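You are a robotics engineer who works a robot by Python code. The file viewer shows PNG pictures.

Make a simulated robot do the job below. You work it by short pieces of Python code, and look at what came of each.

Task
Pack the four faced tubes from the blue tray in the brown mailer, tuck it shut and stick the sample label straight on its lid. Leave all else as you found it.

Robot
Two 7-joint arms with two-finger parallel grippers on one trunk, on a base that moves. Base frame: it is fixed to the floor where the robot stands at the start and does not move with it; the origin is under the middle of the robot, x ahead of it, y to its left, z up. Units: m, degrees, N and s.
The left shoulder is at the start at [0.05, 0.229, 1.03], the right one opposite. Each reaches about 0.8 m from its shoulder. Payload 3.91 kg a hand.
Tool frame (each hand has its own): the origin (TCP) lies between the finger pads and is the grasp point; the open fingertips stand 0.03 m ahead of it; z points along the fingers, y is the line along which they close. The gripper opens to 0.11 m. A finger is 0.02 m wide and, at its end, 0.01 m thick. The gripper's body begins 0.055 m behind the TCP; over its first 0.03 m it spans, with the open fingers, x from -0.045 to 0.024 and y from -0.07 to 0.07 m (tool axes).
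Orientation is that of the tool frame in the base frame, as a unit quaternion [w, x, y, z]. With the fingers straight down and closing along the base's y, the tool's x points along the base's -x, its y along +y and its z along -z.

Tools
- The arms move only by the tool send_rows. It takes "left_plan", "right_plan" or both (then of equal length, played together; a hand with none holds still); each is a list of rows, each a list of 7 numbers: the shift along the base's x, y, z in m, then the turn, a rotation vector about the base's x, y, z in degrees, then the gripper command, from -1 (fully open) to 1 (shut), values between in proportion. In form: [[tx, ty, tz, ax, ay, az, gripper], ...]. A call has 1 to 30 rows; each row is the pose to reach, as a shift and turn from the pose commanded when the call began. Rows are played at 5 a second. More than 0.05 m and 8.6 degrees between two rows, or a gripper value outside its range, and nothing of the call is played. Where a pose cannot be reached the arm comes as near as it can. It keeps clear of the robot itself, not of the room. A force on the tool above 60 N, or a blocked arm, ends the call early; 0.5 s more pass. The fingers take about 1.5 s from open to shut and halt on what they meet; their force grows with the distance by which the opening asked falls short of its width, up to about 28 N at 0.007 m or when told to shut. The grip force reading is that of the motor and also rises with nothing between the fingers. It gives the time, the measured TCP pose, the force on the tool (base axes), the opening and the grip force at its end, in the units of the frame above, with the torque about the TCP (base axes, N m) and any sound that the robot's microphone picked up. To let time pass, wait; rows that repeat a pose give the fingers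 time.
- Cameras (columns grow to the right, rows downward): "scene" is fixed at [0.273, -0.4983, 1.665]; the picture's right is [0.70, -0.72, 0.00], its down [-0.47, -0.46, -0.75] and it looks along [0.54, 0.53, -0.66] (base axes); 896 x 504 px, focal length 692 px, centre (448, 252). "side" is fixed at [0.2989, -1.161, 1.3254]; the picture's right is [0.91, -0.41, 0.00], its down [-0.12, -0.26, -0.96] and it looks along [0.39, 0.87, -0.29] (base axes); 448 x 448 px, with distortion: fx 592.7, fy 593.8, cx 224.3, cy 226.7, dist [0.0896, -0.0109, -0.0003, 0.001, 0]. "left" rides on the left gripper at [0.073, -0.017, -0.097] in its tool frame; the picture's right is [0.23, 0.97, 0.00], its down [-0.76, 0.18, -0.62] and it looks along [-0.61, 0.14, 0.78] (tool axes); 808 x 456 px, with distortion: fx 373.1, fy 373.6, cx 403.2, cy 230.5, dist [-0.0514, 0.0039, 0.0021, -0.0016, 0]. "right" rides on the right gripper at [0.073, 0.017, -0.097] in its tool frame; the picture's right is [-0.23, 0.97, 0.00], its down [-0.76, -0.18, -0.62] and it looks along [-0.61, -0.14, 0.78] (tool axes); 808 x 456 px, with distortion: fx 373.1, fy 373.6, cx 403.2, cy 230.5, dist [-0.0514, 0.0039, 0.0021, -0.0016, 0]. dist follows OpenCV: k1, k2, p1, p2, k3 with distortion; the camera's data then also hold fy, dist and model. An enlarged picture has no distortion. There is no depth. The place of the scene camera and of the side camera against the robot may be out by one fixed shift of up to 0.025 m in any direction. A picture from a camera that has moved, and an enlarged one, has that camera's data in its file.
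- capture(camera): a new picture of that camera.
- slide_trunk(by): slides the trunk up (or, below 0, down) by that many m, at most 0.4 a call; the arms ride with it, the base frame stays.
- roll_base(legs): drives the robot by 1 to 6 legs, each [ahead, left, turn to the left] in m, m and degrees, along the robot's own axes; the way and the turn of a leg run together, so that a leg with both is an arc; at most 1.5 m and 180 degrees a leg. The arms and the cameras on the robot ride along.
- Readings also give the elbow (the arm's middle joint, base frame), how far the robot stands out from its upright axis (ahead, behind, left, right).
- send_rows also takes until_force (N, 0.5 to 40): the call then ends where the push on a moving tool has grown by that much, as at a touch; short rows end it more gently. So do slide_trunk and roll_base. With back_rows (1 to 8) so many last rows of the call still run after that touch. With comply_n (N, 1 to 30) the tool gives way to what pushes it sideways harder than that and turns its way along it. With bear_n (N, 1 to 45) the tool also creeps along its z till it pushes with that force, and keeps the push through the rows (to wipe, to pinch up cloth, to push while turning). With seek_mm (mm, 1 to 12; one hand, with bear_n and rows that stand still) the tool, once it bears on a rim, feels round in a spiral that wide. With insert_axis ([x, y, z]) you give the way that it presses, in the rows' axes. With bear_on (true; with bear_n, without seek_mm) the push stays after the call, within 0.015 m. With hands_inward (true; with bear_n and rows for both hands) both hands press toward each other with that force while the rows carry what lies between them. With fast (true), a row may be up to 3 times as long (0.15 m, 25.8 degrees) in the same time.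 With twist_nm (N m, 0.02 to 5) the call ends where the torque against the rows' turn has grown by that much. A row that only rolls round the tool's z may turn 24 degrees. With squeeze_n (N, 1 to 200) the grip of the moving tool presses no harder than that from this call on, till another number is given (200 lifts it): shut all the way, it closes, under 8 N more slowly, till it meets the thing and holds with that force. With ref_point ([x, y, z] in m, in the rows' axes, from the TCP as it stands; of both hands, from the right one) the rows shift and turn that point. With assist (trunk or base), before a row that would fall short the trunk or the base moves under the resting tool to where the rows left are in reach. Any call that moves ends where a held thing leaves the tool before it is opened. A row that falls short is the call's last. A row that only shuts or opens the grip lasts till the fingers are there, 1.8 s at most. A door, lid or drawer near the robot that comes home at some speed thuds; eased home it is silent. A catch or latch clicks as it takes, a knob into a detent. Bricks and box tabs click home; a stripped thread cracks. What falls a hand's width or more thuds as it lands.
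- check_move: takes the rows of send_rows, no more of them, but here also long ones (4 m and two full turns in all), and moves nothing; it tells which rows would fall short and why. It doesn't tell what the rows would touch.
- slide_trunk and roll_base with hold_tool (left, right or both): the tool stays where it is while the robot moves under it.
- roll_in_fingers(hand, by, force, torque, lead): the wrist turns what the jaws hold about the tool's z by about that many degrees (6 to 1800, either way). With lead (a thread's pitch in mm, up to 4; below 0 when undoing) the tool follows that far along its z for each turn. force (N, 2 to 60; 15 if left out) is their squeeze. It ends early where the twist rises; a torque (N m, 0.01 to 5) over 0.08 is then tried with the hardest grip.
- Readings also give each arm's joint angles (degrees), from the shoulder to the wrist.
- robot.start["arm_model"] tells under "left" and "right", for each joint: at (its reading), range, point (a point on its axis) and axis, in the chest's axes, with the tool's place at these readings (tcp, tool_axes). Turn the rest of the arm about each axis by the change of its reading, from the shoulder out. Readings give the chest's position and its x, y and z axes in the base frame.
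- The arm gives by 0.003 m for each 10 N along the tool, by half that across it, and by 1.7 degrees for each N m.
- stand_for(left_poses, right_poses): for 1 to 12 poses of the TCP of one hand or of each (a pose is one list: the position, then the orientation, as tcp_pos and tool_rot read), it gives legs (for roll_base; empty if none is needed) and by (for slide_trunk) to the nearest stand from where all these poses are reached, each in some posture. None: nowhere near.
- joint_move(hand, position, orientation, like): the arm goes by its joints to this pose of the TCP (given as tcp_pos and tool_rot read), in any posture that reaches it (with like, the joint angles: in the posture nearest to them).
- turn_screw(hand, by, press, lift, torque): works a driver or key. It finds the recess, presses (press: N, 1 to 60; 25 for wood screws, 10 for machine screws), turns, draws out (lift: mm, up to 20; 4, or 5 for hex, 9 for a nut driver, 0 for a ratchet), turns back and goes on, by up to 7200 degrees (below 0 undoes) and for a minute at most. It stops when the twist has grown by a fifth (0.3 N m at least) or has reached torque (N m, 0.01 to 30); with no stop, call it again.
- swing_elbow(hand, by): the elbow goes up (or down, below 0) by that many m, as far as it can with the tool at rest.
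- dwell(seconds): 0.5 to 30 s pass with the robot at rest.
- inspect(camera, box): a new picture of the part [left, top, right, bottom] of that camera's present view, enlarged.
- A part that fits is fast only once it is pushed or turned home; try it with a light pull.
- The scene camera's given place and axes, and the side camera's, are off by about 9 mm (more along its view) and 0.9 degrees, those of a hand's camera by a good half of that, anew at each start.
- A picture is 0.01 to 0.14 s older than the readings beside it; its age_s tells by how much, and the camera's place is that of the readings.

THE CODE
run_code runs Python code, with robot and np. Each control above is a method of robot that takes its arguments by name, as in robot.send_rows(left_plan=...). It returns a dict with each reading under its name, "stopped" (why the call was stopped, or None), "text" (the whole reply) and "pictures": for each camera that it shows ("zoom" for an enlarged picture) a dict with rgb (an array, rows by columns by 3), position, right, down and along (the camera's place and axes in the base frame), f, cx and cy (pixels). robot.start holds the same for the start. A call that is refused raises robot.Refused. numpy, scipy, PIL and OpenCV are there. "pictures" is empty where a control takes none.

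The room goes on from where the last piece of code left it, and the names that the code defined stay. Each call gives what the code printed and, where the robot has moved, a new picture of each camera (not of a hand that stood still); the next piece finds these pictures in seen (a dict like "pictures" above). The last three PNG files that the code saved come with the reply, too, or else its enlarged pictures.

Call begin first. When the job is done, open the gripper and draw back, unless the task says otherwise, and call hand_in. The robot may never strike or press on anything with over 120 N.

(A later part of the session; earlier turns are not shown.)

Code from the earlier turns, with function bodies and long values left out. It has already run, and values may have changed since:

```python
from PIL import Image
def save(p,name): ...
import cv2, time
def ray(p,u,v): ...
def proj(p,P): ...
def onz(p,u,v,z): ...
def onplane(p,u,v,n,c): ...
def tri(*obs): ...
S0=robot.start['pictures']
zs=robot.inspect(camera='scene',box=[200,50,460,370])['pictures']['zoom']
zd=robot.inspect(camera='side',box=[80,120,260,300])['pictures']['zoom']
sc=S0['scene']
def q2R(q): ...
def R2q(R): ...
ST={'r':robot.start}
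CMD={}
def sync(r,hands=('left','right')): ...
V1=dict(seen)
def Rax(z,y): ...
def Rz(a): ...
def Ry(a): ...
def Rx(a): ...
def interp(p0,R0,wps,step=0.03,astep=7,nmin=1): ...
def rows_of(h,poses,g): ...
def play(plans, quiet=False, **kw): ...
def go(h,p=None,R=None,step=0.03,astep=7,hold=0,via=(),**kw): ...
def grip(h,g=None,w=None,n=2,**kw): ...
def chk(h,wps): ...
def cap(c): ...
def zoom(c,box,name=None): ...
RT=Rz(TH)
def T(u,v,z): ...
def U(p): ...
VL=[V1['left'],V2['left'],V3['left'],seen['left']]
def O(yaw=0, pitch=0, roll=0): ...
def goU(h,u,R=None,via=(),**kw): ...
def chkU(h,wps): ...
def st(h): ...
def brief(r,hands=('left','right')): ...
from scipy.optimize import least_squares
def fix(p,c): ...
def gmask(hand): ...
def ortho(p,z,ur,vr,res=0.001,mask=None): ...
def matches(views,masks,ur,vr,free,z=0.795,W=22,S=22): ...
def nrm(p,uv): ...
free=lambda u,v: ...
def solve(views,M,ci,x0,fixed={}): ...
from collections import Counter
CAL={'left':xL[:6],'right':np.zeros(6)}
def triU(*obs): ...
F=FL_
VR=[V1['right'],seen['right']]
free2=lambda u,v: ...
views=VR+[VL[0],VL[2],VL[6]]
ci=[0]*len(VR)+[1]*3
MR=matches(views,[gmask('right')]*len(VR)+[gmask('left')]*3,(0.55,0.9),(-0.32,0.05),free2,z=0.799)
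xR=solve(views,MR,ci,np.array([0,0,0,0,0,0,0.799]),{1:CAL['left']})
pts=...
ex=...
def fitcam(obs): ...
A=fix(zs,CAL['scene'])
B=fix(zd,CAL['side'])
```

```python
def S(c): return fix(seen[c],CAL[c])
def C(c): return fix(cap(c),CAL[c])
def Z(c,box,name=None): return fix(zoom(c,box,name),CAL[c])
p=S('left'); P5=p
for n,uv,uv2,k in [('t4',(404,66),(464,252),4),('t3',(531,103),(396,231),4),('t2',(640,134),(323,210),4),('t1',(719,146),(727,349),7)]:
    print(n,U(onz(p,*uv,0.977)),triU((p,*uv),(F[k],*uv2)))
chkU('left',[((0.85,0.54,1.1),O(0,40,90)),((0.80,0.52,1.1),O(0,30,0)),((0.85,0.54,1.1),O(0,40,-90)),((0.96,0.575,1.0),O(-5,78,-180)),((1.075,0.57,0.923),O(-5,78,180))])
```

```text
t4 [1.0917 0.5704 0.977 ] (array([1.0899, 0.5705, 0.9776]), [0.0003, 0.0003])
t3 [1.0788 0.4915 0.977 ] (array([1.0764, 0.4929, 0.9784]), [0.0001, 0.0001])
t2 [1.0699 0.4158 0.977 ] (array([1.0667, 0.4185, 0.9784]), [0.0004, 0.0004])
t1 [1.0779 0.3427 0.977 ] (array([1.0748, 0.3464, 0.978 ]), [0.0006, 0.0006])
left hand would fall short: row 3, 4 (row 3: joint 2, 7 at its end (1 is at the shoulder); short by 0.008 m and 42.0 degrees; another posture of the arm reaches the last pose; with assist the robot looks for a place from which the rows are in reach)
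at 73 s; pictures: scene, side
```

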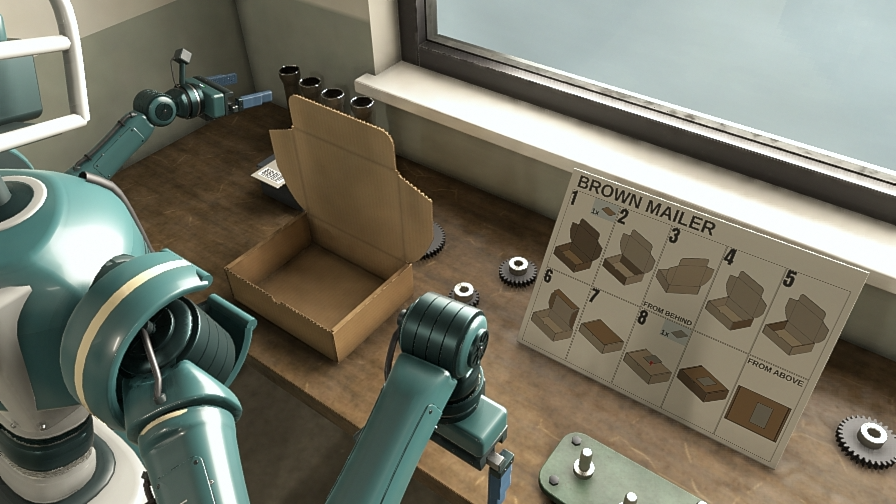

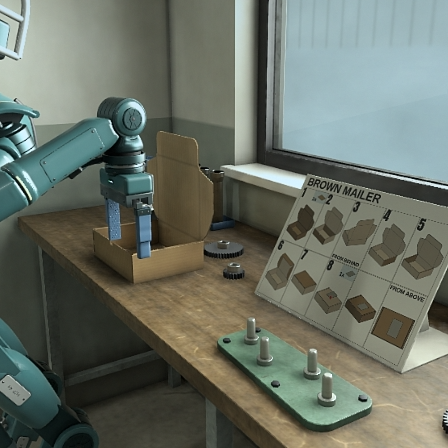

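```python
AM=robot.start['arm_model']
def fk(h,q):
    m=AM[h]; R=np.eye(3); t=np.zeros(3); pts=[]
    for a,p,ax,qi in zip(m['at'],m['point'],m['axis'],q):
        p=np.array(p); pts.append(R@p+t)
        Ri=cv2.Rodrigues(np.array(ax)/np.linalg.norm(ax)*np.radians(qi-a))[0]
        t=t+R@(p-Ri@p); R=R@Ri
    r=ST['r']; Cx=np.array(r['chest axes']).T; c=np.array(r['chest position'])
    return c+Cx@(R@np.array(m['tcp'])+t), Cx@R@np.array(m['tool_axes']).T, [c+Cx@p for p in pts]
def iks(h,u,R,n=40,dz=0,seed=0):
    rng=np.random.default_rng(seed); lo,hi=np.array(AM[h]['range']).T; out=[]; P=T(*u)-[0,0,dz]; Rm=R.as_matrix()
    for k in range(n):
        def f(q):
            p,M,_=fk(h,q); return np.concatenate([(p-P)*5,(M-Rm).ravel()])
        s=least_squares(f,lo+(hi-lo)*rng.uniform(0.1,0.9,7),bounds=(lo,hi),max_nfev=40)
        if s.cost<1e-5: out.append((U(fk(h,s.x)[2][3])+[0,0,dz],s.x))
    out.sort(key=lambda a:-a[0][2]); return out
print(U(fk('left',ST['r']['left_joint angles'])[0]))
for u,R in [((1.075,0.57,0.923),O(-5,78,180)),((1.06,0.355,0.923),O(-30,78,180)),((0.715,0.1,0.84),O(0,12))]:
    print(u)
    for e,q in iks('left',u,R,n=24): print('  ',e.round(2),q.round(0))
```

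```text
[0.9597 0.5771 0.9896]
(1.075, 0.57, 0.923)
   [0.68 0.44 1.11] [  85.    4.  135.   42.  164.   45. -125.]
   [0.61 0.58 1.08] [  74.   38. -102.   42.  -91.  -12.    8.]
   [0.67 0.41 1.06] [ 73.  -2. 100.  42.   5. -46.  74.]
   [0.6  0.58 1.06] [  67.   39.  -83.   42. -113.   -6.   16.]
   [0.6  0.58 1.05] [  64.   38.  -75.   42.   47.    4. -150.]
   [0.66 0.41 1.03] [  66.   -2.   80.   42. -162.   44.  -95.]
   [0.66 0.41 1.03] [ 66.  -2.  80.  42.  18. -44.  85.]
   [0.6  0.57 1.03] [ 59.  37. -61.  42. -29.   4. -85.]
   [0.6  0.57 1.02] [ 57.  36. -56.  42. -50.   5. -68.]
   [0.6  0.57 1.02] [ 57.  36. -55.  42. -53.   5. -66.]
   [0.6  0.57 1.02] [ 56.  35. -52.  42. -62.   6. -60.]
   [0.59 0.55 0.99] [ 50.  29. -27.  42. -93.  14. -49.]
   [0.63 0.44 0.99] [ 54.   4.  44.  42.  40. -38. 104.]
   [0.6  0.53 0.98] [ 48.  25. -15.  42.  77. -18. 128.]
   [0.6  0.53 0.98] [  48.   24.  -12.   42. -104.   19.  -52.]
   [0.6  0.52 0.98] [  48.   23.  -10.   42. -106.   20.  -53.]
   [0.6  0.52 0.98] [  48.   22.   -7.   42. -108.   21.  -54.]
   [0.62 0.46 0.98] [ 51.   8.  31.  42.  48. -34. 110.]
   [0.6  0.5  0.97] [  48.   17.    6.   42. -116.   26.  -59.]
   [0.61 0.49 0.97] [ 48.  15.  11.  42.  60. -28. 119.]
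(1.06, 0.355, 0.923)
   [0.64 0.54 1.09] [  79.   29. -111.   53. -106.  -16.   22.]
   [0.66 0.31 1.08] [ 76. -21. 104.  53.  -2. -61.  70.]
   [0.63 0.54 1.06] [  70.   30.  -90.   53.   37.    9. -137.]
   [0.62 0.54 1.04] [  65.   30.  -79.   53.   -1.    8. -107.]
   [0.62 0.54 1.04] [ 64.  30. -76.  53. -12.   8. -98.]
   [0.62 0.54 1.03] [ 63.  29. -74.  53. 162.  -8.  86.]
   [0.64 0.31 1.02] [  62.  -21.   73.   53. -163.   60.  -95.]
   [0.61 0.53 1.01] [ 58.  28. -62.  53. -53.  11. -69.]
   [0.61 0.53 1.01] [ 58.  28. -61.  53. 126. -11. 112.]
   [0.61 0.53 1.01] [ 57.  27. -60.  53. -56.  11. -66.]
   [0.61 0.53 1.01] [ 57.  27. -59.  53. -58.  12. -65.]
   [0.61 0.53 1.01] [ 57.  27. -58.  53. -59.  12. -65.]
   [0.61 0.53 1.01] [ 56.  27. -58.  53. -60.  12. -64.]
   [0.63 0.32 1.  ] [ 58. -19.  62.  53.  23. -58.  90.]
   [0.61 0.52 1.  ] [ 54.  25. -50.  53. -72.  15. -59.]
   [0.62 0.33 0.99] [ 54. -16.  51.  53.  30. -56.  96.]
   [0.6  0.5  0.97] [ 48.  19. -33.  53. -90.  23. -55.]
   [0.6  0.49 0.97] [ 47.  17. -28.  53. -95.  25. -55.]
   [0.6  0.48 0.96] [ 46.  15. -23.  53. -99.  27. -56.]
   [0.6  0.45 0.95] [  44.    9.   -9.   53. -109.   34.  -59.]
   [0.6  0.4  0.95] [ 45.  -2.  13.  53.  55. -44. 113.]
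(0.715, 0.1, 0.84)
   [0.64 0.28 1.26] [ 114.  -20. -139.   93.  105.  -37.  100.]
   [0.68 0.36 1.18] [  96.   -5. -120.   93.  -99.   61.  -78.]
   [0.68 0.37 1.16] [  92.   -3. -116.   93.   78.  -66.  101.]
   [0.66 0.4  1.05] [  71.    3.  -94.   93. -122.   87.  -88.]
   [0.66 0.4  1.04] [  67.    3.  -91.   93. -125.   90.  -90.]
   [0.65 0.4  1.02] [ 64.   3. -88.  93.  53. -92.  88.]
   [0.64 0.4  1.01] [  61.    3.  -84.   93. -131.   95.  -94.]
   [0.47 0.27 0.89] [  17.  -23.  -38.   93.  -16. -111.   36.]
   [0.47 0.27 0.89] [  17.  -23.  -38.   93.  -16. -111.   36.]
   [0.47 0.27 0.89] [  17.  -23.  -38.   93.  -15. -111.   36.]
   [0.48 0.28 0.89] [  19.  -21.  -40.   93.  -12. -111.   39.]
at 73 s; pictures: none, as the robot has not moved
```

```python
TB={4:(1.090,0.5705),3:(1.0765,0.4925),2:(1.067,0.418),1:(1.075,0.346)}
def zU(R): return (RT.inv()*R).as_matrix()[:,2]
def gpose(k,yaw):
    R=O(yaw,78,180); G=np.array([*TB[k],0.92]); return G-0.015*zU(R),R
g,R=gpose(4,-8)
grip('left',w=0.058,quiet=True)
goU('left',g-0.065*zU(R),R,step=0.015,hold=2); save(cap('left'),'a.png')
goU('left',g,R,step=0.01,hold=2,until_force=3)
```

```text
t=76.3 stopped= None 
left U [1.0102 0.5809 0.9361] z [ 0.969 -0.133 -0.207] y [-0.135 -0.991  0.001] F [-0.1  0.   0.4] Tq [-0.03  0.01 -0.02] w 0.0576 gf 0.1 elbow [0.536 0.546 0.935] q [32.6, 27.5, -1.1, 66.4, 62.8, -29.0, 141.1]
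t=79.5 stopped= None 
left U [1.0733 0.5718 0.9224] z [ 0.969 -0.134 -0.208] y [-0.137 -0.991  0.003] F [ 0.  -0.5  0.3] Tq [ 0.02 -0.02 -0.01] w 0.0576 gf 0.1 elbow [0.601 0.513 0.983] q [49.0, 20.9, -1.8, 39.2, 76.9, -25.8, 115.7]
at 79 s; pictures: scene, left, side, a.png
```

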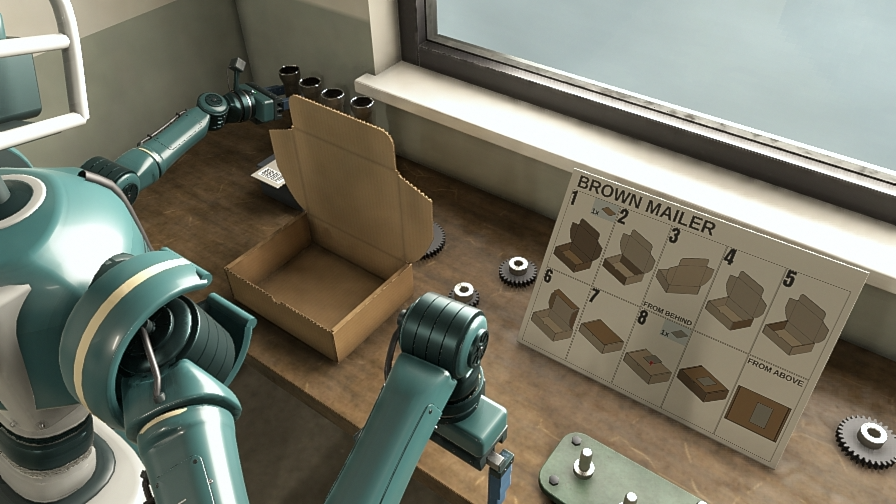

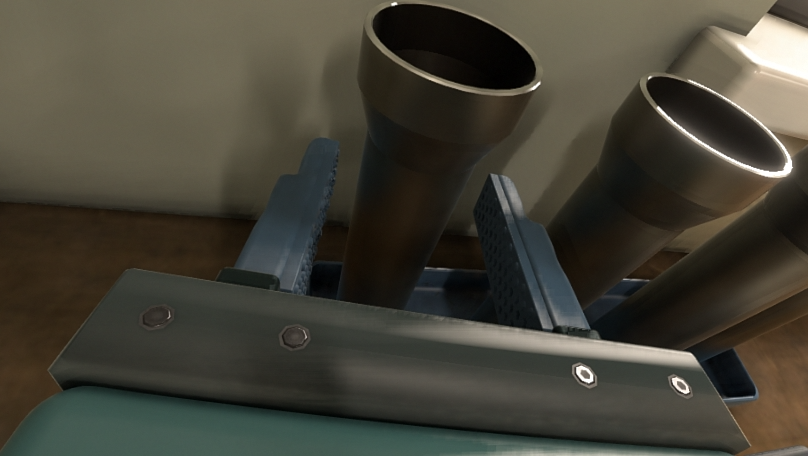

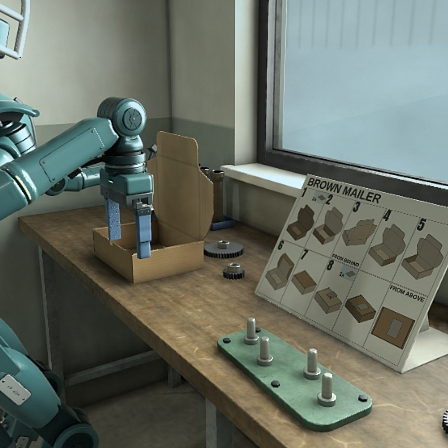

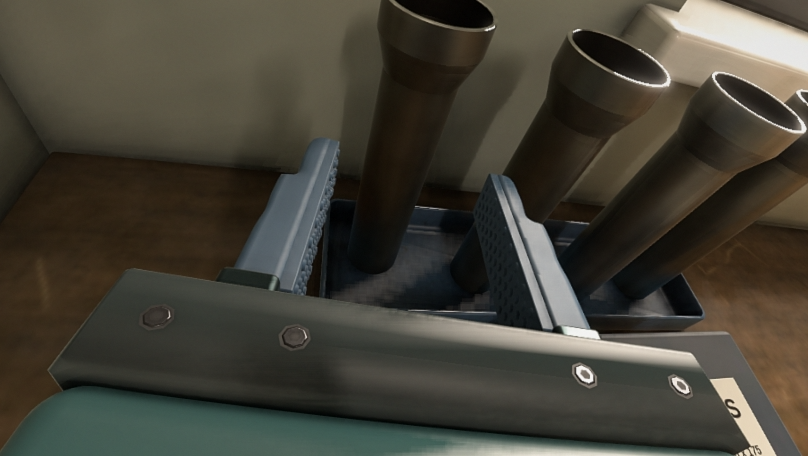

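```python
def overlay(p,curves,name,scale=1):
    im=cv2.resize(p['rgb'],None,fx=scale,fy=scale,interpolation=cv2.INTER_CUBIC).copy()
    for c in curves:
        px=(proj(p,RT.apply(np.array(c)))+0.5)*scale-0.5
        cv2.polylines(im,[(px*16).astype(np.int32)],False,(0,255,0),1,cv2.LINE_AA,4)
    Image.fromarray(im).save(name)
def circ(c,r,a=(1,0,0),b=(0,1,0)): return [np.array(c)+r*(np.cos(t)*np.array(a)+np.sin(t)*np.array(b)) for t in np.linspace(0,2*np.pi,50)]
overlay(S('left'),[circ((*TB[k],0.978),0.0235) for k in (4,3)],'a.png')
r=grip('left',g=1,n=3,squeeze_n=200)
f0=robot.dwell(seconds=0.6)['left_force']
goU('left',U(CMD['left'][0])+[0,0,0.05],step=0.008,hold=4)
print(f0)
```

```text
t=80.7 stopped= None 
left U [1.0741 0.5722 0.9228] z [ 0.97  -0.133 -0.204] y [-0.135 -0.991  0.001] F [-1.1  1.   2.4] Tq [-0.    0.04  0.05] w 0.0356 gf 28.0 elbow [0.601 0.513 0.983] q [49.0, 20.8, -1.7, 39.0, 77.1, -25.8, 115.3]
t=83.5 stopped= None 
left U [1.0739 0.5731 0.97  ] z [ 0.969 -0.133 -0.208] y [-0.135 -0.991  0.001] F [-0.5  0.1 -2.4] Tq [ 0.04  0.01 -0.03] w 0.0356 gf 28.0 elbow [0.598 0.527 0.986] q [49.4, 23.5, -4.7, 47.6, 64.7, -28.7, 133.6]
[-0.9, 1.1, 2.3]
at 84 s; pictures: scene, left, side, a.png
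```

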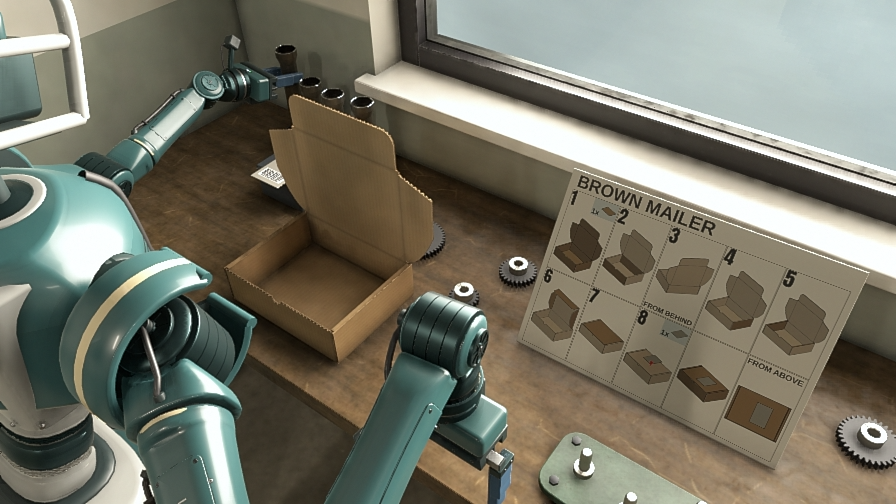

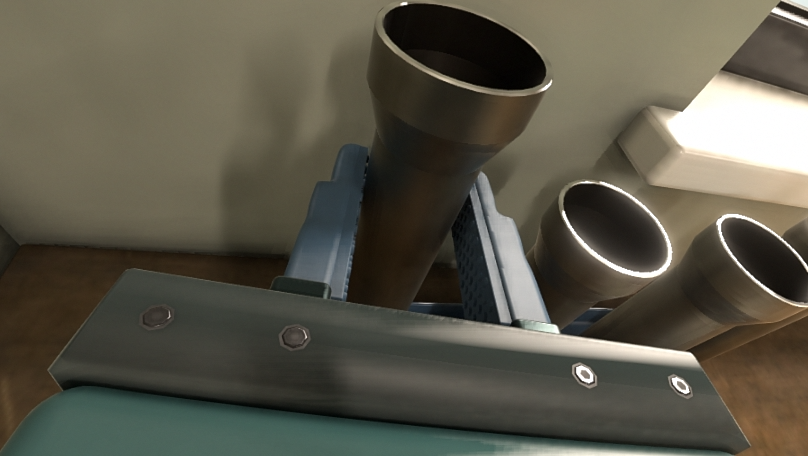

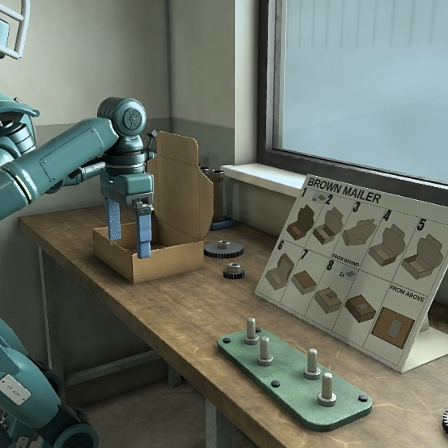

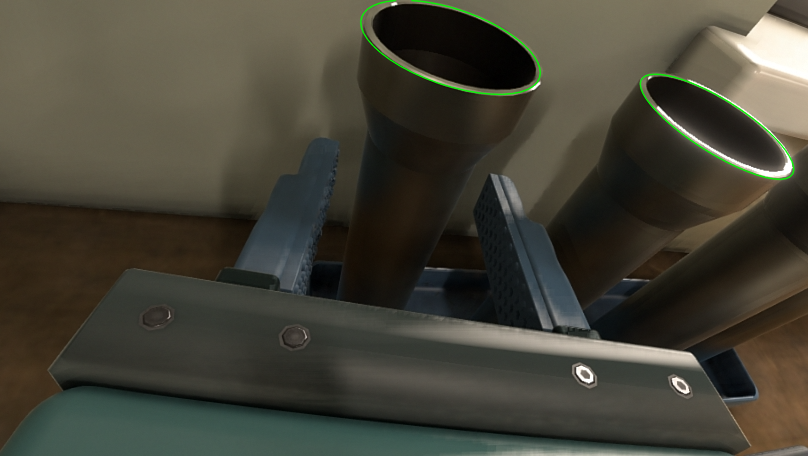

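```python
TR=[((1.0,0.57,1.07),O(-8,74,180)),((0.82,0.54,1.08),O(0,42,90)),((0.70,0.50,1.04),O(0,12,0)),((0.68,0.25,1.0),O(0,10,0))]
chkU('left',TR+[((0.69,0.0855,0.96),O(0,10)),((0.711,0.0855,0.839),O(0,10))])
```

```text
every row is in reach
at 84 s; pictures: scene, side
```

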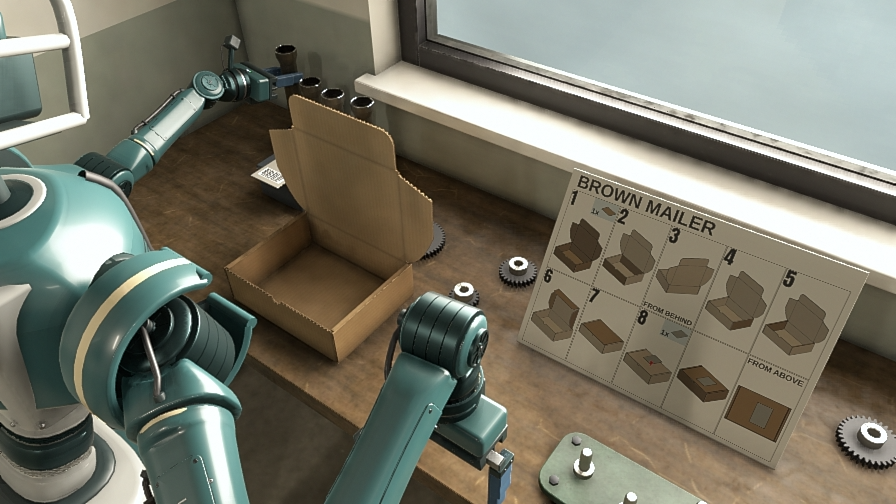

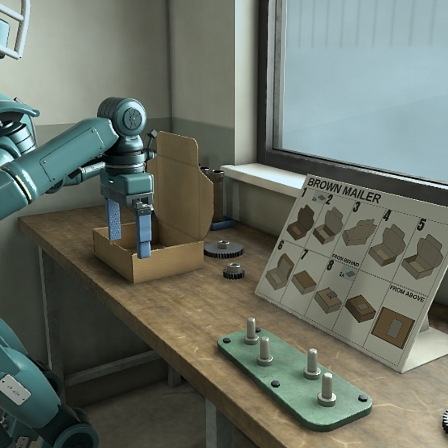

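```python
goU('left',U(CMD['left'][0])+[0,0,0.06],step=0.015)
for u,R in TR[:3]:
    r=goU('left',u,R,step=0.02,astep=5)
    if r['stopped']: break
```

```text
t=84.7 stopped= None 
left U [1.0759 0.5726 1.0318] z [ 0.969 -0.133 -0.208] y [-0.135 -0.991  0.001] F [ 0.4 -0.6 -3.4] Tq [ 0.06  0.04 -0.03] w 0.0356 gf 27.8 elbow [0.602 0.535 1.   ] q [52.7, 25.8, -6.8, 53.5, 55.6, -34.0, 147.0]
t=86.1 stopped= None 
left U [0.9964 0.5738 1.0685] z [ 0.953 -0.133 -0.273] y [-0.138 -0.99  -0.002] F [ 0.5  0.5 -1.8] Tq [ 0.01  0.07 -0.02] w 0.0356 gf 28.4 elbow [0.568 0.54  0.96 ] q [41.2, 25.5, 6.5, 81.6, 41.3, -54.9, 160.3]
t=90.2 stopped= None 
left U [0.818  0.5391 1.0789] z [ 0.668 -0.008 -0.744] y [-0.744  0.    -0.668] F [-0.2 -0.3 -2.6] Tq [-0.09  0.06 -0.02] w 0.0356 gf 28.7 elbow [0.486 0.66  1.035] q [37.1, 57.4, -9.1, 116.9, 55.2, -92.5, 117.0]
t=94.2 stopped= stopped in row 18 (left hand): the held thing left the tool; the commanded pose is now the measured one heard: thud | stopped in row 18 (left hand): the held thing left the tool; the commanded pose is now the measured one
left U [0.7133 0.5057 1.0447] z [ 0.272 -0.046 -0.961] y [-0.176  0.98  -0.097] F [0.9 0.3 0.5] Tq [-0.01  0.01  0.03] w 0.0 gf 21.0 elbow [0.463 0.694 1.093] q [47.6, 70.9, -25.6, 124.0, 82.7, -103.4, 53.6]
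at 94 s; pictures: scene, left, side
```

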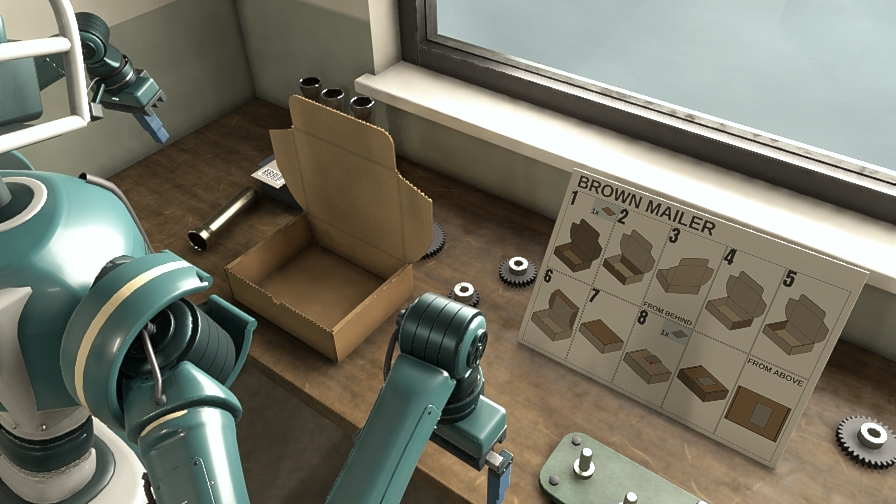

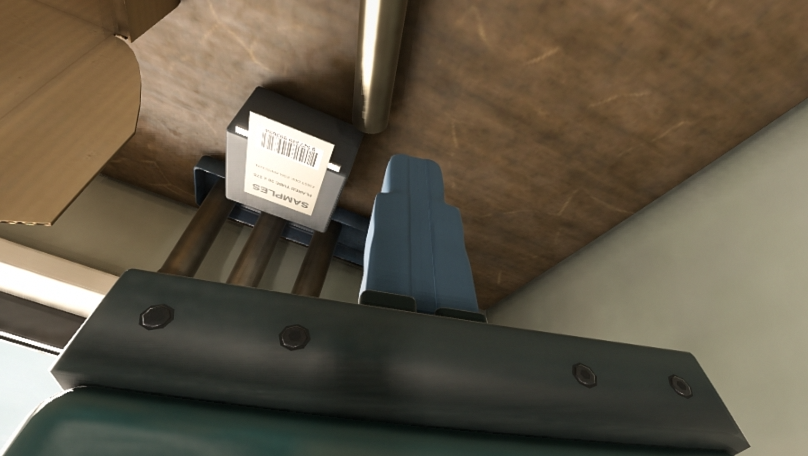

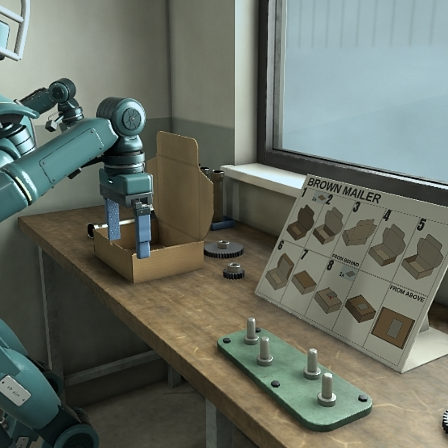

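```python
r=robot.dwell(seconds=1.0); print(r['text'][-200:])
grip('left',g=-1,quiet=True)
goU('left',(0.72,0.51,1.02),O(0,-18),hold=2)
p=C('left'); P6=p
zoom('scene',[170,140,330,270],'a.png')
im,_=ortho(p,0.82,(0.6,0.95),(0.33,0.68),0.0005); Image.fromarray(im).save('b.png')
```

```text
obot x, y, heading: [0.2904, 0.2188, 8.7]
stands out: [0.424, 0.295, 0.591, 0.554]
chest position: [0.2915, 0.2197, 1.1541]
chest axes: [[0.9879, 0.1553, 0.0], [-0.1553, 0.9879, 0.0], [0.0, 0.0, 1.0]]
t=100.1 stopped= None 
left U [0.722  0.5105 1.0221] z [-0.309 -0.001 -0.951] y [-0.006  1.     0.   ] F [-1.  -0.5 -0.3] Tq [0.   0.   0.03] w 0.1101 gf 0.0 elbow [0.531 0.668 1.142] q [84.0, 62.0, -73.7, 99.2, 100.7, -115.6, 40.3]
at 100 s; pictures: scene, left, side, a.png, b.png
```

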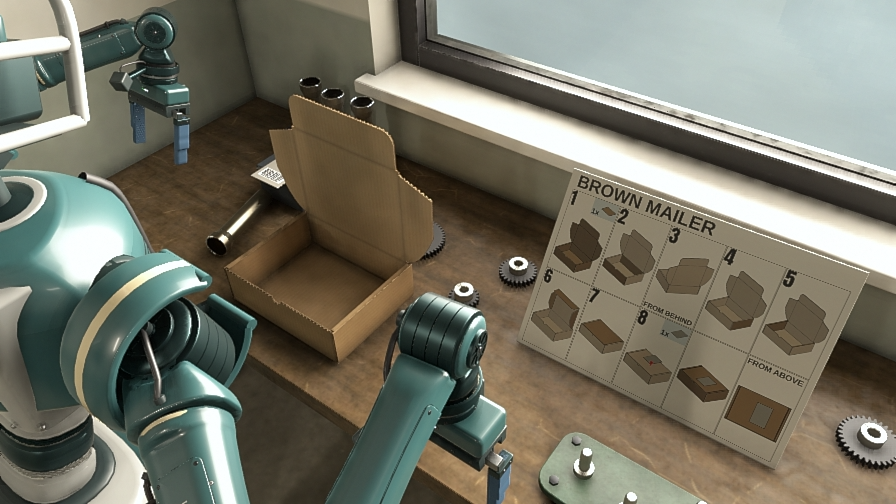

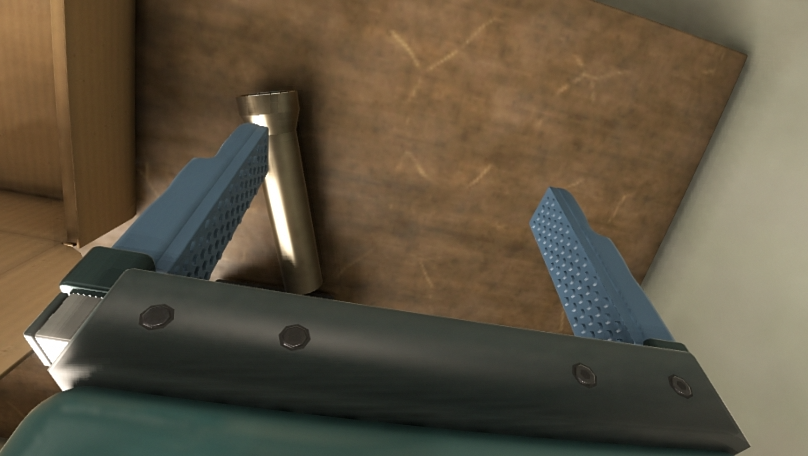

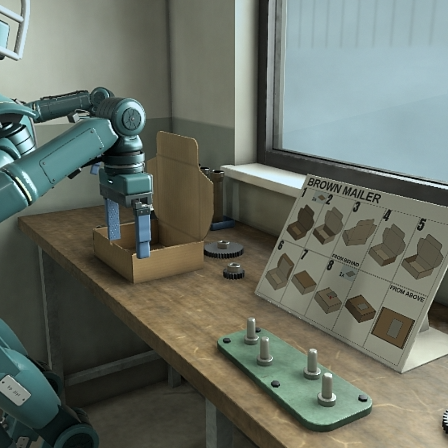

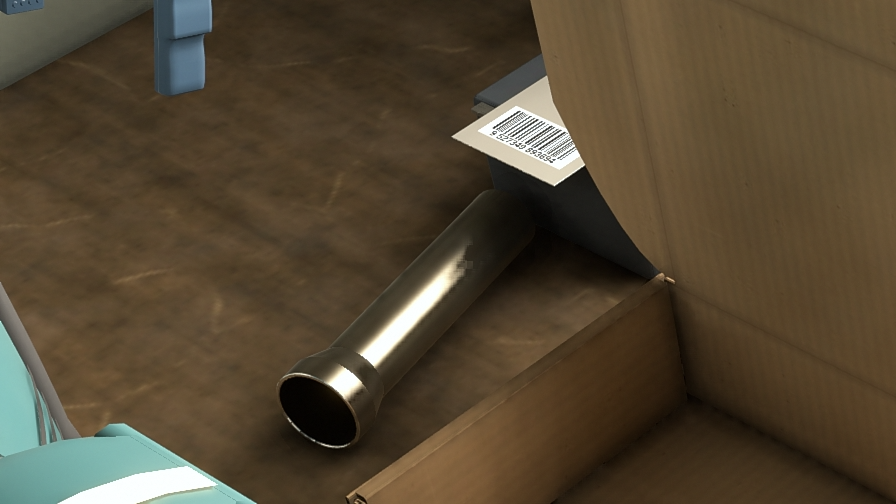

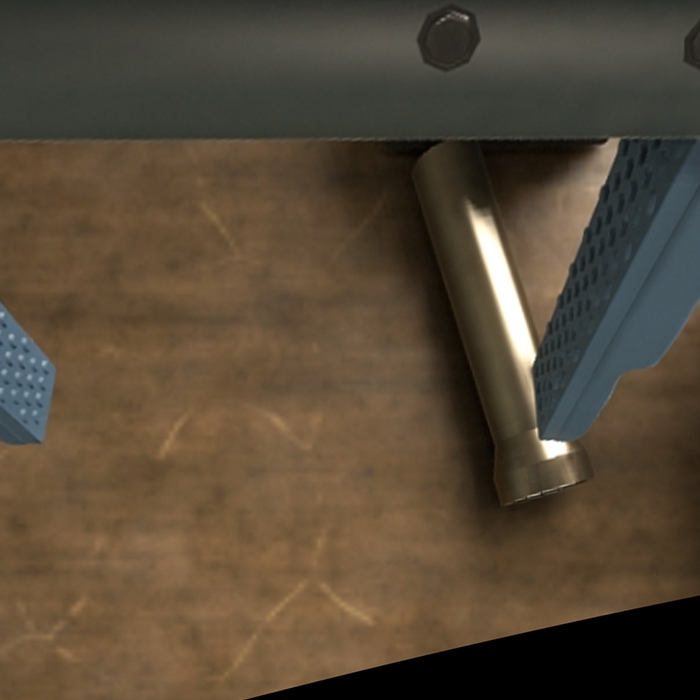

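```python
goU('left',(0.74,0.43,1.0),O(16,0),hold=4)
p=C('left'); 
im,_=ortho(p,0.82,(0.65,0.95),(0.3,0.6),0.0005); 
robot.dwell(seconds=2)
p2=C('left'); im2,_=ortho(p2,0.82,(0.65,0.95),(0.3,0.6),0.0005); Image.fromarray(np.hstack([im,im2])).save('b.png')
```

```text
t=101.8 stopped= None 
left U [0.7405 0.4296 1.0001] z [ 0.    -0.004 -1.   ] y [-0.276  0.961 -0.004] F [-0.2  0.8 -0.4] Tq [-0.02  0.02 -0.02] w 0.1101 gf 0.1 elbow [0.55  0.655 1.143] q [85.4, 58.3, -77.7, 112.4, 91.0, -98.5, 69.7]
at 104 s; pictures: scene, left, side, b.png
```

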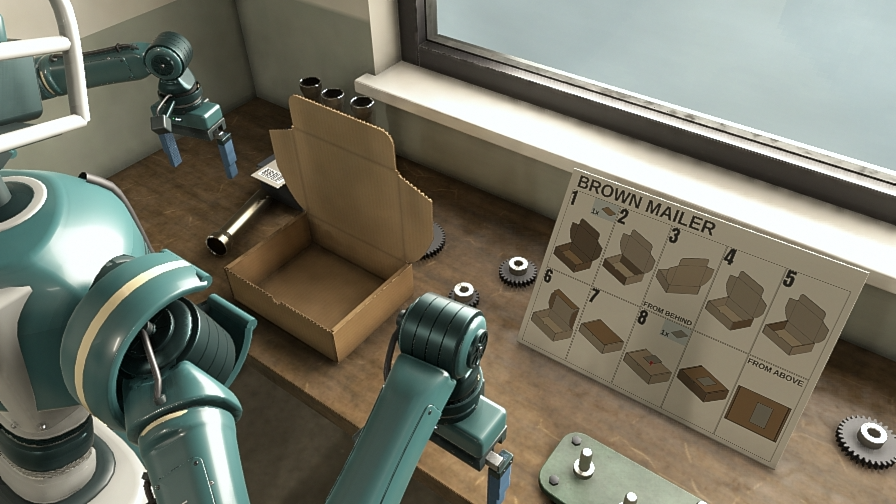

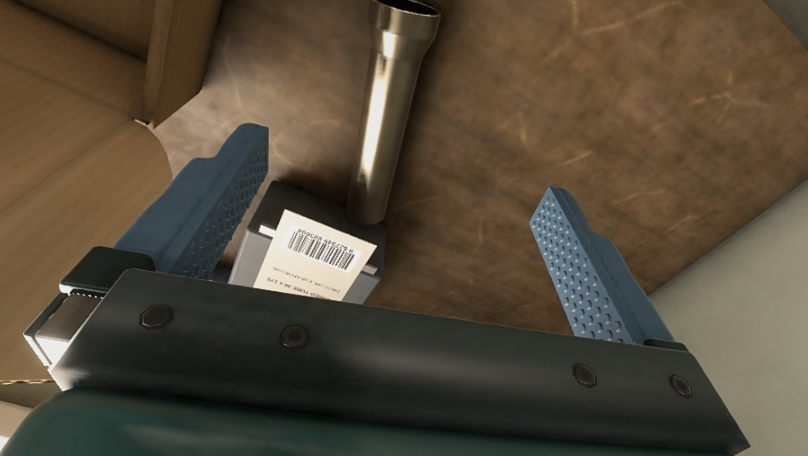

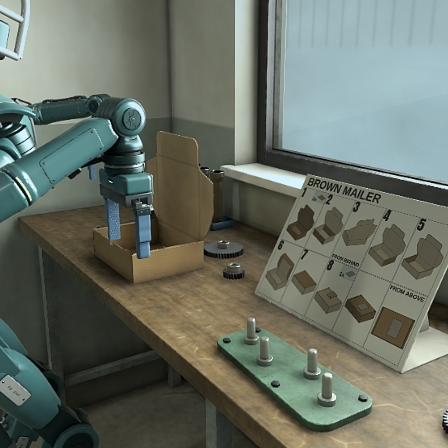

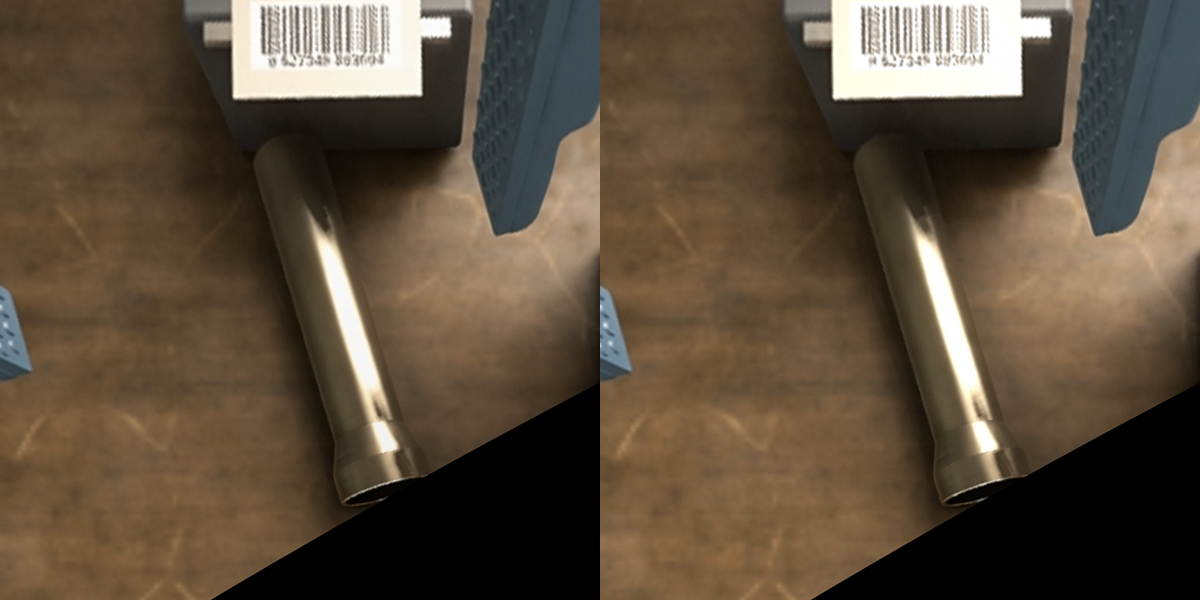

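```python
grip('left',w=0.06,quiet=True)
R=O(15.7,0)
goU('left',(0.7854,0.4307,0.88),R,step=0.02,hold=1)
goU('left',(0.7854,0.4307,0.8315),R,step=0.008,hold=2,until_force=4)
grip('left',g=1,n=3)
goU('left',(0.778,0.4287,0.8465),R,step=0.005,hold=4)
a=cap('left')
r=robot.dwell(seconds=8); ST['r']=r; st('left')
b=cap('left')
Image.fromarray(np.hstack([a['rgb'][:330,250:600],b['rgb'][:330,250:600]])).resize((1400,660)).save('a.png')
```

```text
t=106.9 stopped= None 
left U [0.7864 0.4303 0.8815] z [-0.002 -0.004 -1.   ] y [-0.276  0.961 -0.003] F [-0.5 -0.3 -0.3] Tq [ 0.02 -0.   -0.01] w 0.0594 gf 0.0 elbow [0.569 0.638 1.102] q [75.6, 52.4, -85.4, 99.7, 80.4, -84.7, 63.1]
t=109.4 stopped= None 
left U [0.7865 0.4312 0.8325] z [ 0.    -0.004 -1.   ] y [-0.276  0.961 -0.004] F [0.8 0.3 0. ] Tq [-0.01  0.02 -0.04] w 0.0594 gf 0.1 elbow [0.572 0.63  1.085] q [70.7, 50.6, -88.0, 96.0, 76.5, -78.4, 62.3]
t=110.6 stopped= None 
left U [0.7866 0.4312 0.8326] z [-0.002 -0.    -1.   ] y [-0.277  0.961  0.   ] F [ 0.5 -1.1 -0.3] Tq [ 0.01 -0.08  0.05] w 0.0354 gf 28.0 elbow [0.572 0.628 1.085] q [70.8, 50.4, -88.0, 95.8, 76.4, -78.8, 62.4]
t=112.3 stopped= None 
left U [0.7787 0.4294 0.8463] z [-0.004  0.002 -1.   ] y [-0.277  0.961  0.003] F [-0.5 -0.3 -3.4] Tq [-0.02  0.04 -0.02] w 0.0354 gf 28.0 elbow [0.568 0.636 1.093] q [71.8, 51.6, -87.3, 98.9, 77.0, -80.6, 63.8]
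left U [0.7786 0.4293 0.8462] z [-0.004  0.002 -1.   ] y [-0.277  0.961  0.003] F [ 1.1 -0.2 -1.8] Tq [-0.03  0.03  0.02] w 0.0354 gf 28.1 elbow [0.568 0.636 1.093] q [71.8, 51.6, -87.3, 98.9, 77.0, -80.6, 63.8]
at 120 s; pictures: scene, left, side, a.png
```

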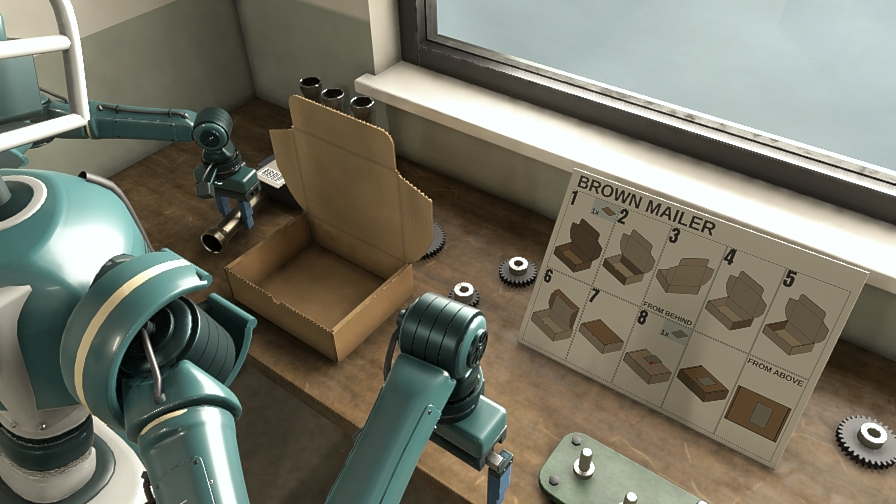

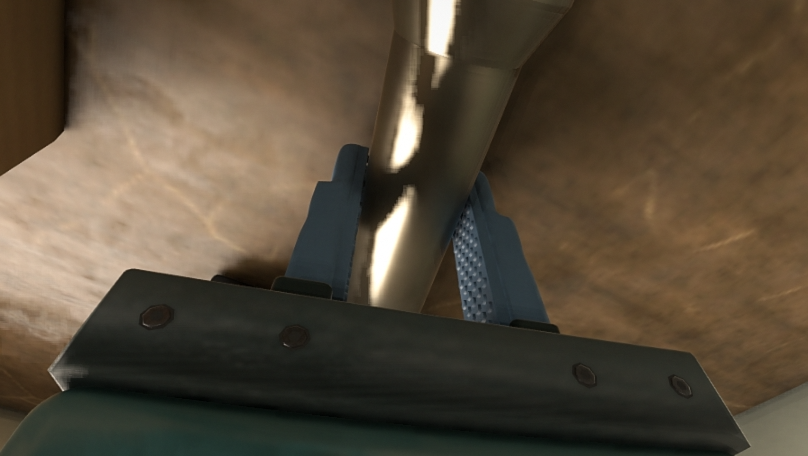

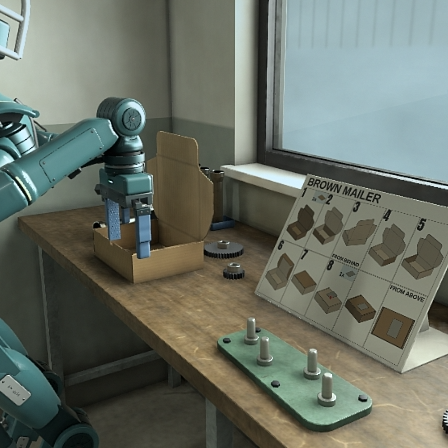

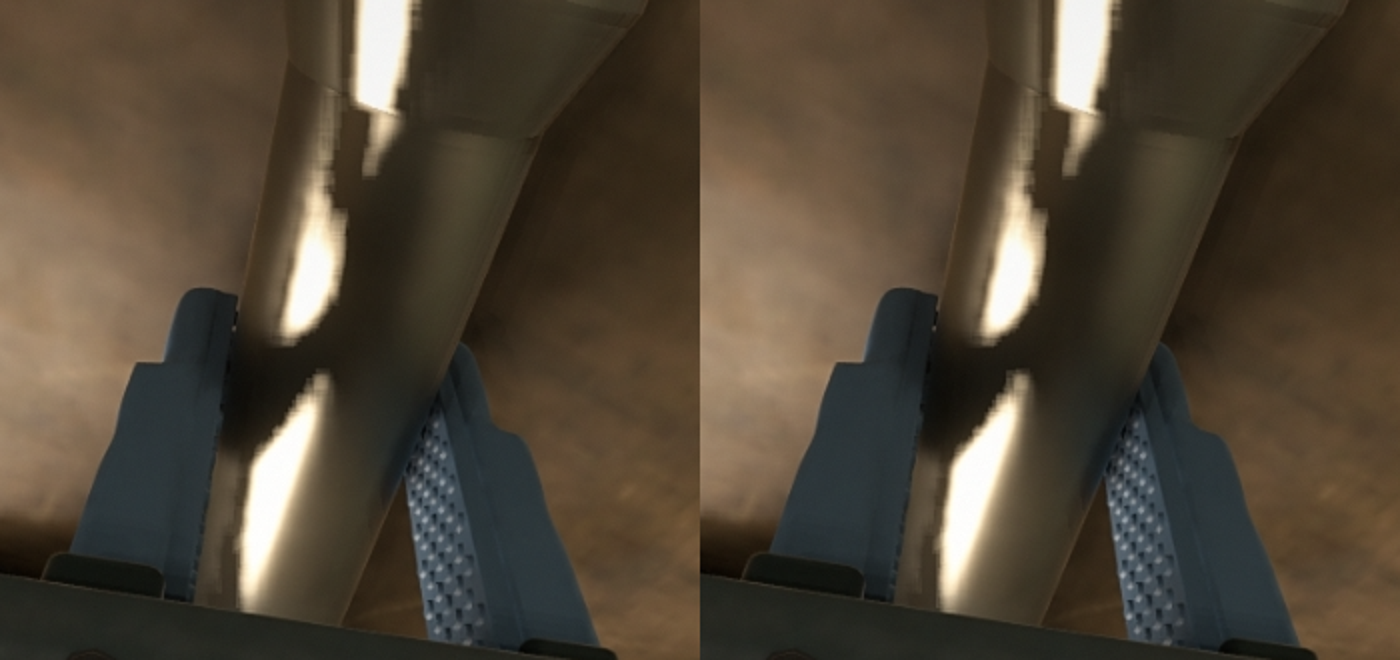

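```python
goU('left',(0.73,0.42,0.85),O(10,0),step=0.015,quiet=True)
goU('left',(0.725,0.41,0.935),O(0,0),step=0.015,quiet=True)
goU('left',(0.725,0.0865,0.93),O(0,0),step=0.02,quiet=True)
goU('left',(0.735,0.0865,0.92),O(0,0),step=0.01,hold=2)
zoom('scene',[210,190,430,370],'a.png')
```

```text
t=128.0 stopped= None 
left U [0.7344 0.0856 0.9201] z [-0.002  0.    -1.   ] y [-0.004  1.     0.   ] F [ 0.3 -0.9 -3.4] Tq [0.   0.01 0.  ] w 0.0354 gf 27.5 elbow [0.679 0.381 1.104] q [80.6, -0.7, -86.8, 82.7, 80.3, -92.1, 82.8]
at 128 s; pictures: scene, left, side, a.png
```

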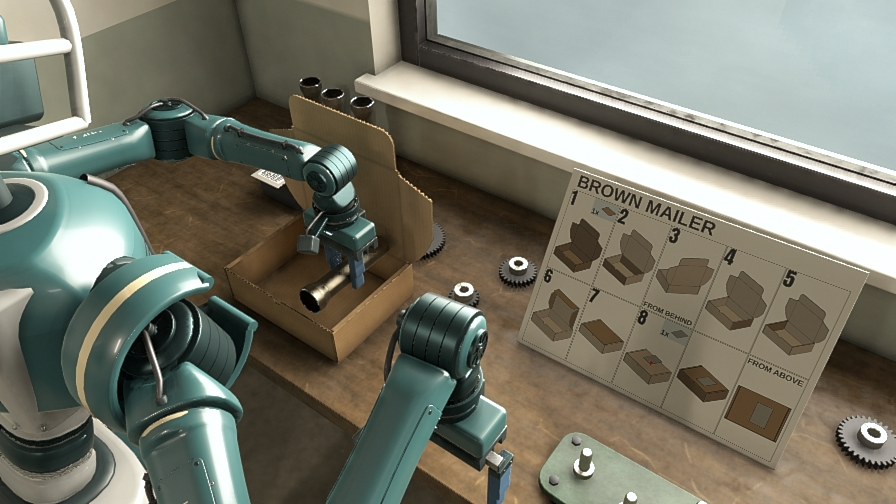

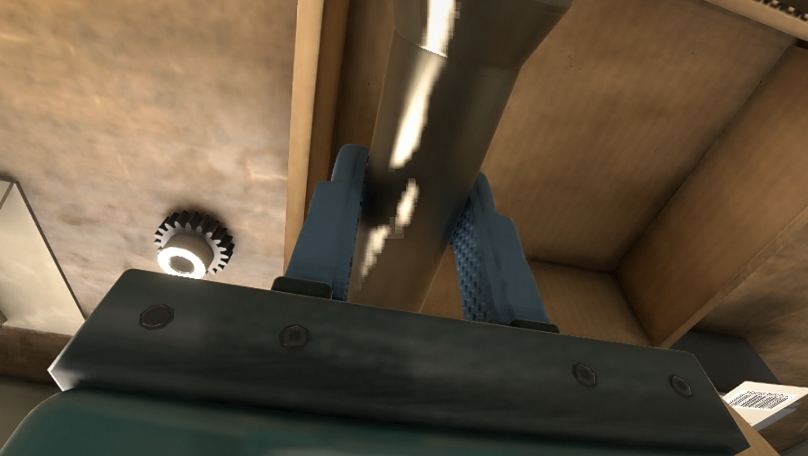

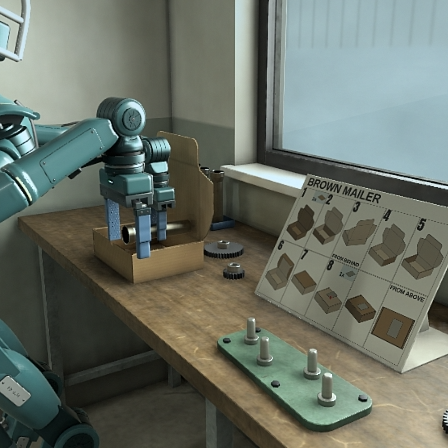

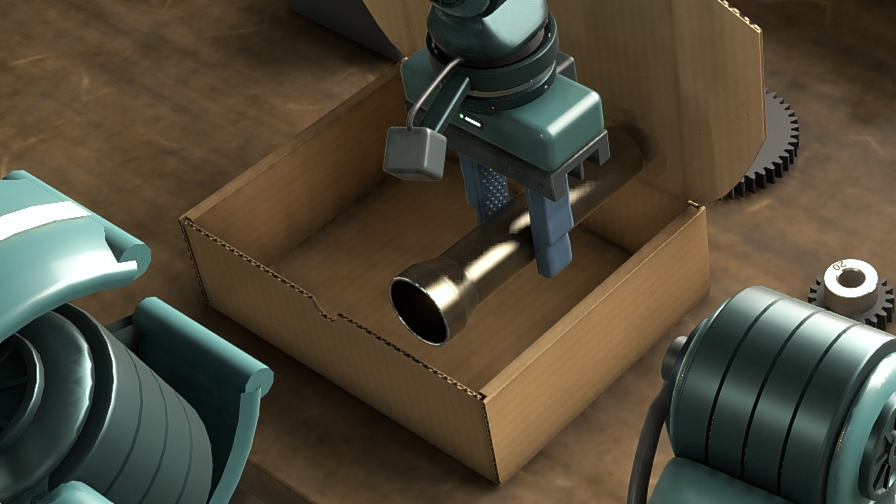

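```python
r=goU('left',(0.736,0.0865,0.845),O(0,0),step=0.008,hold=1,until_force=2.5)
if not r['stopped']:
    r=goU('left',(0.7395,0.0865,0.842),O(0,0),step=0.002,hold=1,until_force=2.5)
if not r['stopped']:
    r=goU('left',(0.7395,0.0865,0.8335),O(0,0),step=0.002,hold=3,until_force=3)
zoom('scene',[210,190,430,370],'a.png')
```

```text
t=131.5 stopped= None 
left U [0.7377 0.0866 0.8452] z [-0.002  0.    -1.   ] y [-0.004  1.     0.   ] F [-0.5 -0.7 -3. ] Tq [-0.01  0.04  0.  ] w 0.0354 gf 28.5 elbow [0.671 0.379 1.067] q [74.1, -1.2, -92.3, 78.5, 74.8, -85.0, 80.6]
t=132.7 stopped= None 
left U [0.7405 0.0861 0.843 ] z [-0.002  0.    -1.   ] y [-0.004  1.     0.   ] F [ 0.7 -0.  -3.6] Tq [0.   0.   0.03] w 0.0354 gf 28.1 elbow [0.667 0.375 1.064] q [73.8, -1.4, -92.4, 77.5, 74.6, -84.6, 79.9]
t=134.5 stopped= None 
left U [0.7397 0.0867 0.8352] z [-0.002  0.    -1.   ] y [-0.004  1.     0.   ] F [ 0.1  0.1 -2.9] Tq [-0.02  0.02  0.04] w 0.0354 gf 27.9 elbow [0.668 0.377 1.061] q [73.1, -1.6, -92.8, 76.7, 74.0, -84.0, 79.6]
at 135 s; pictures: scene, left, side, a.png
```

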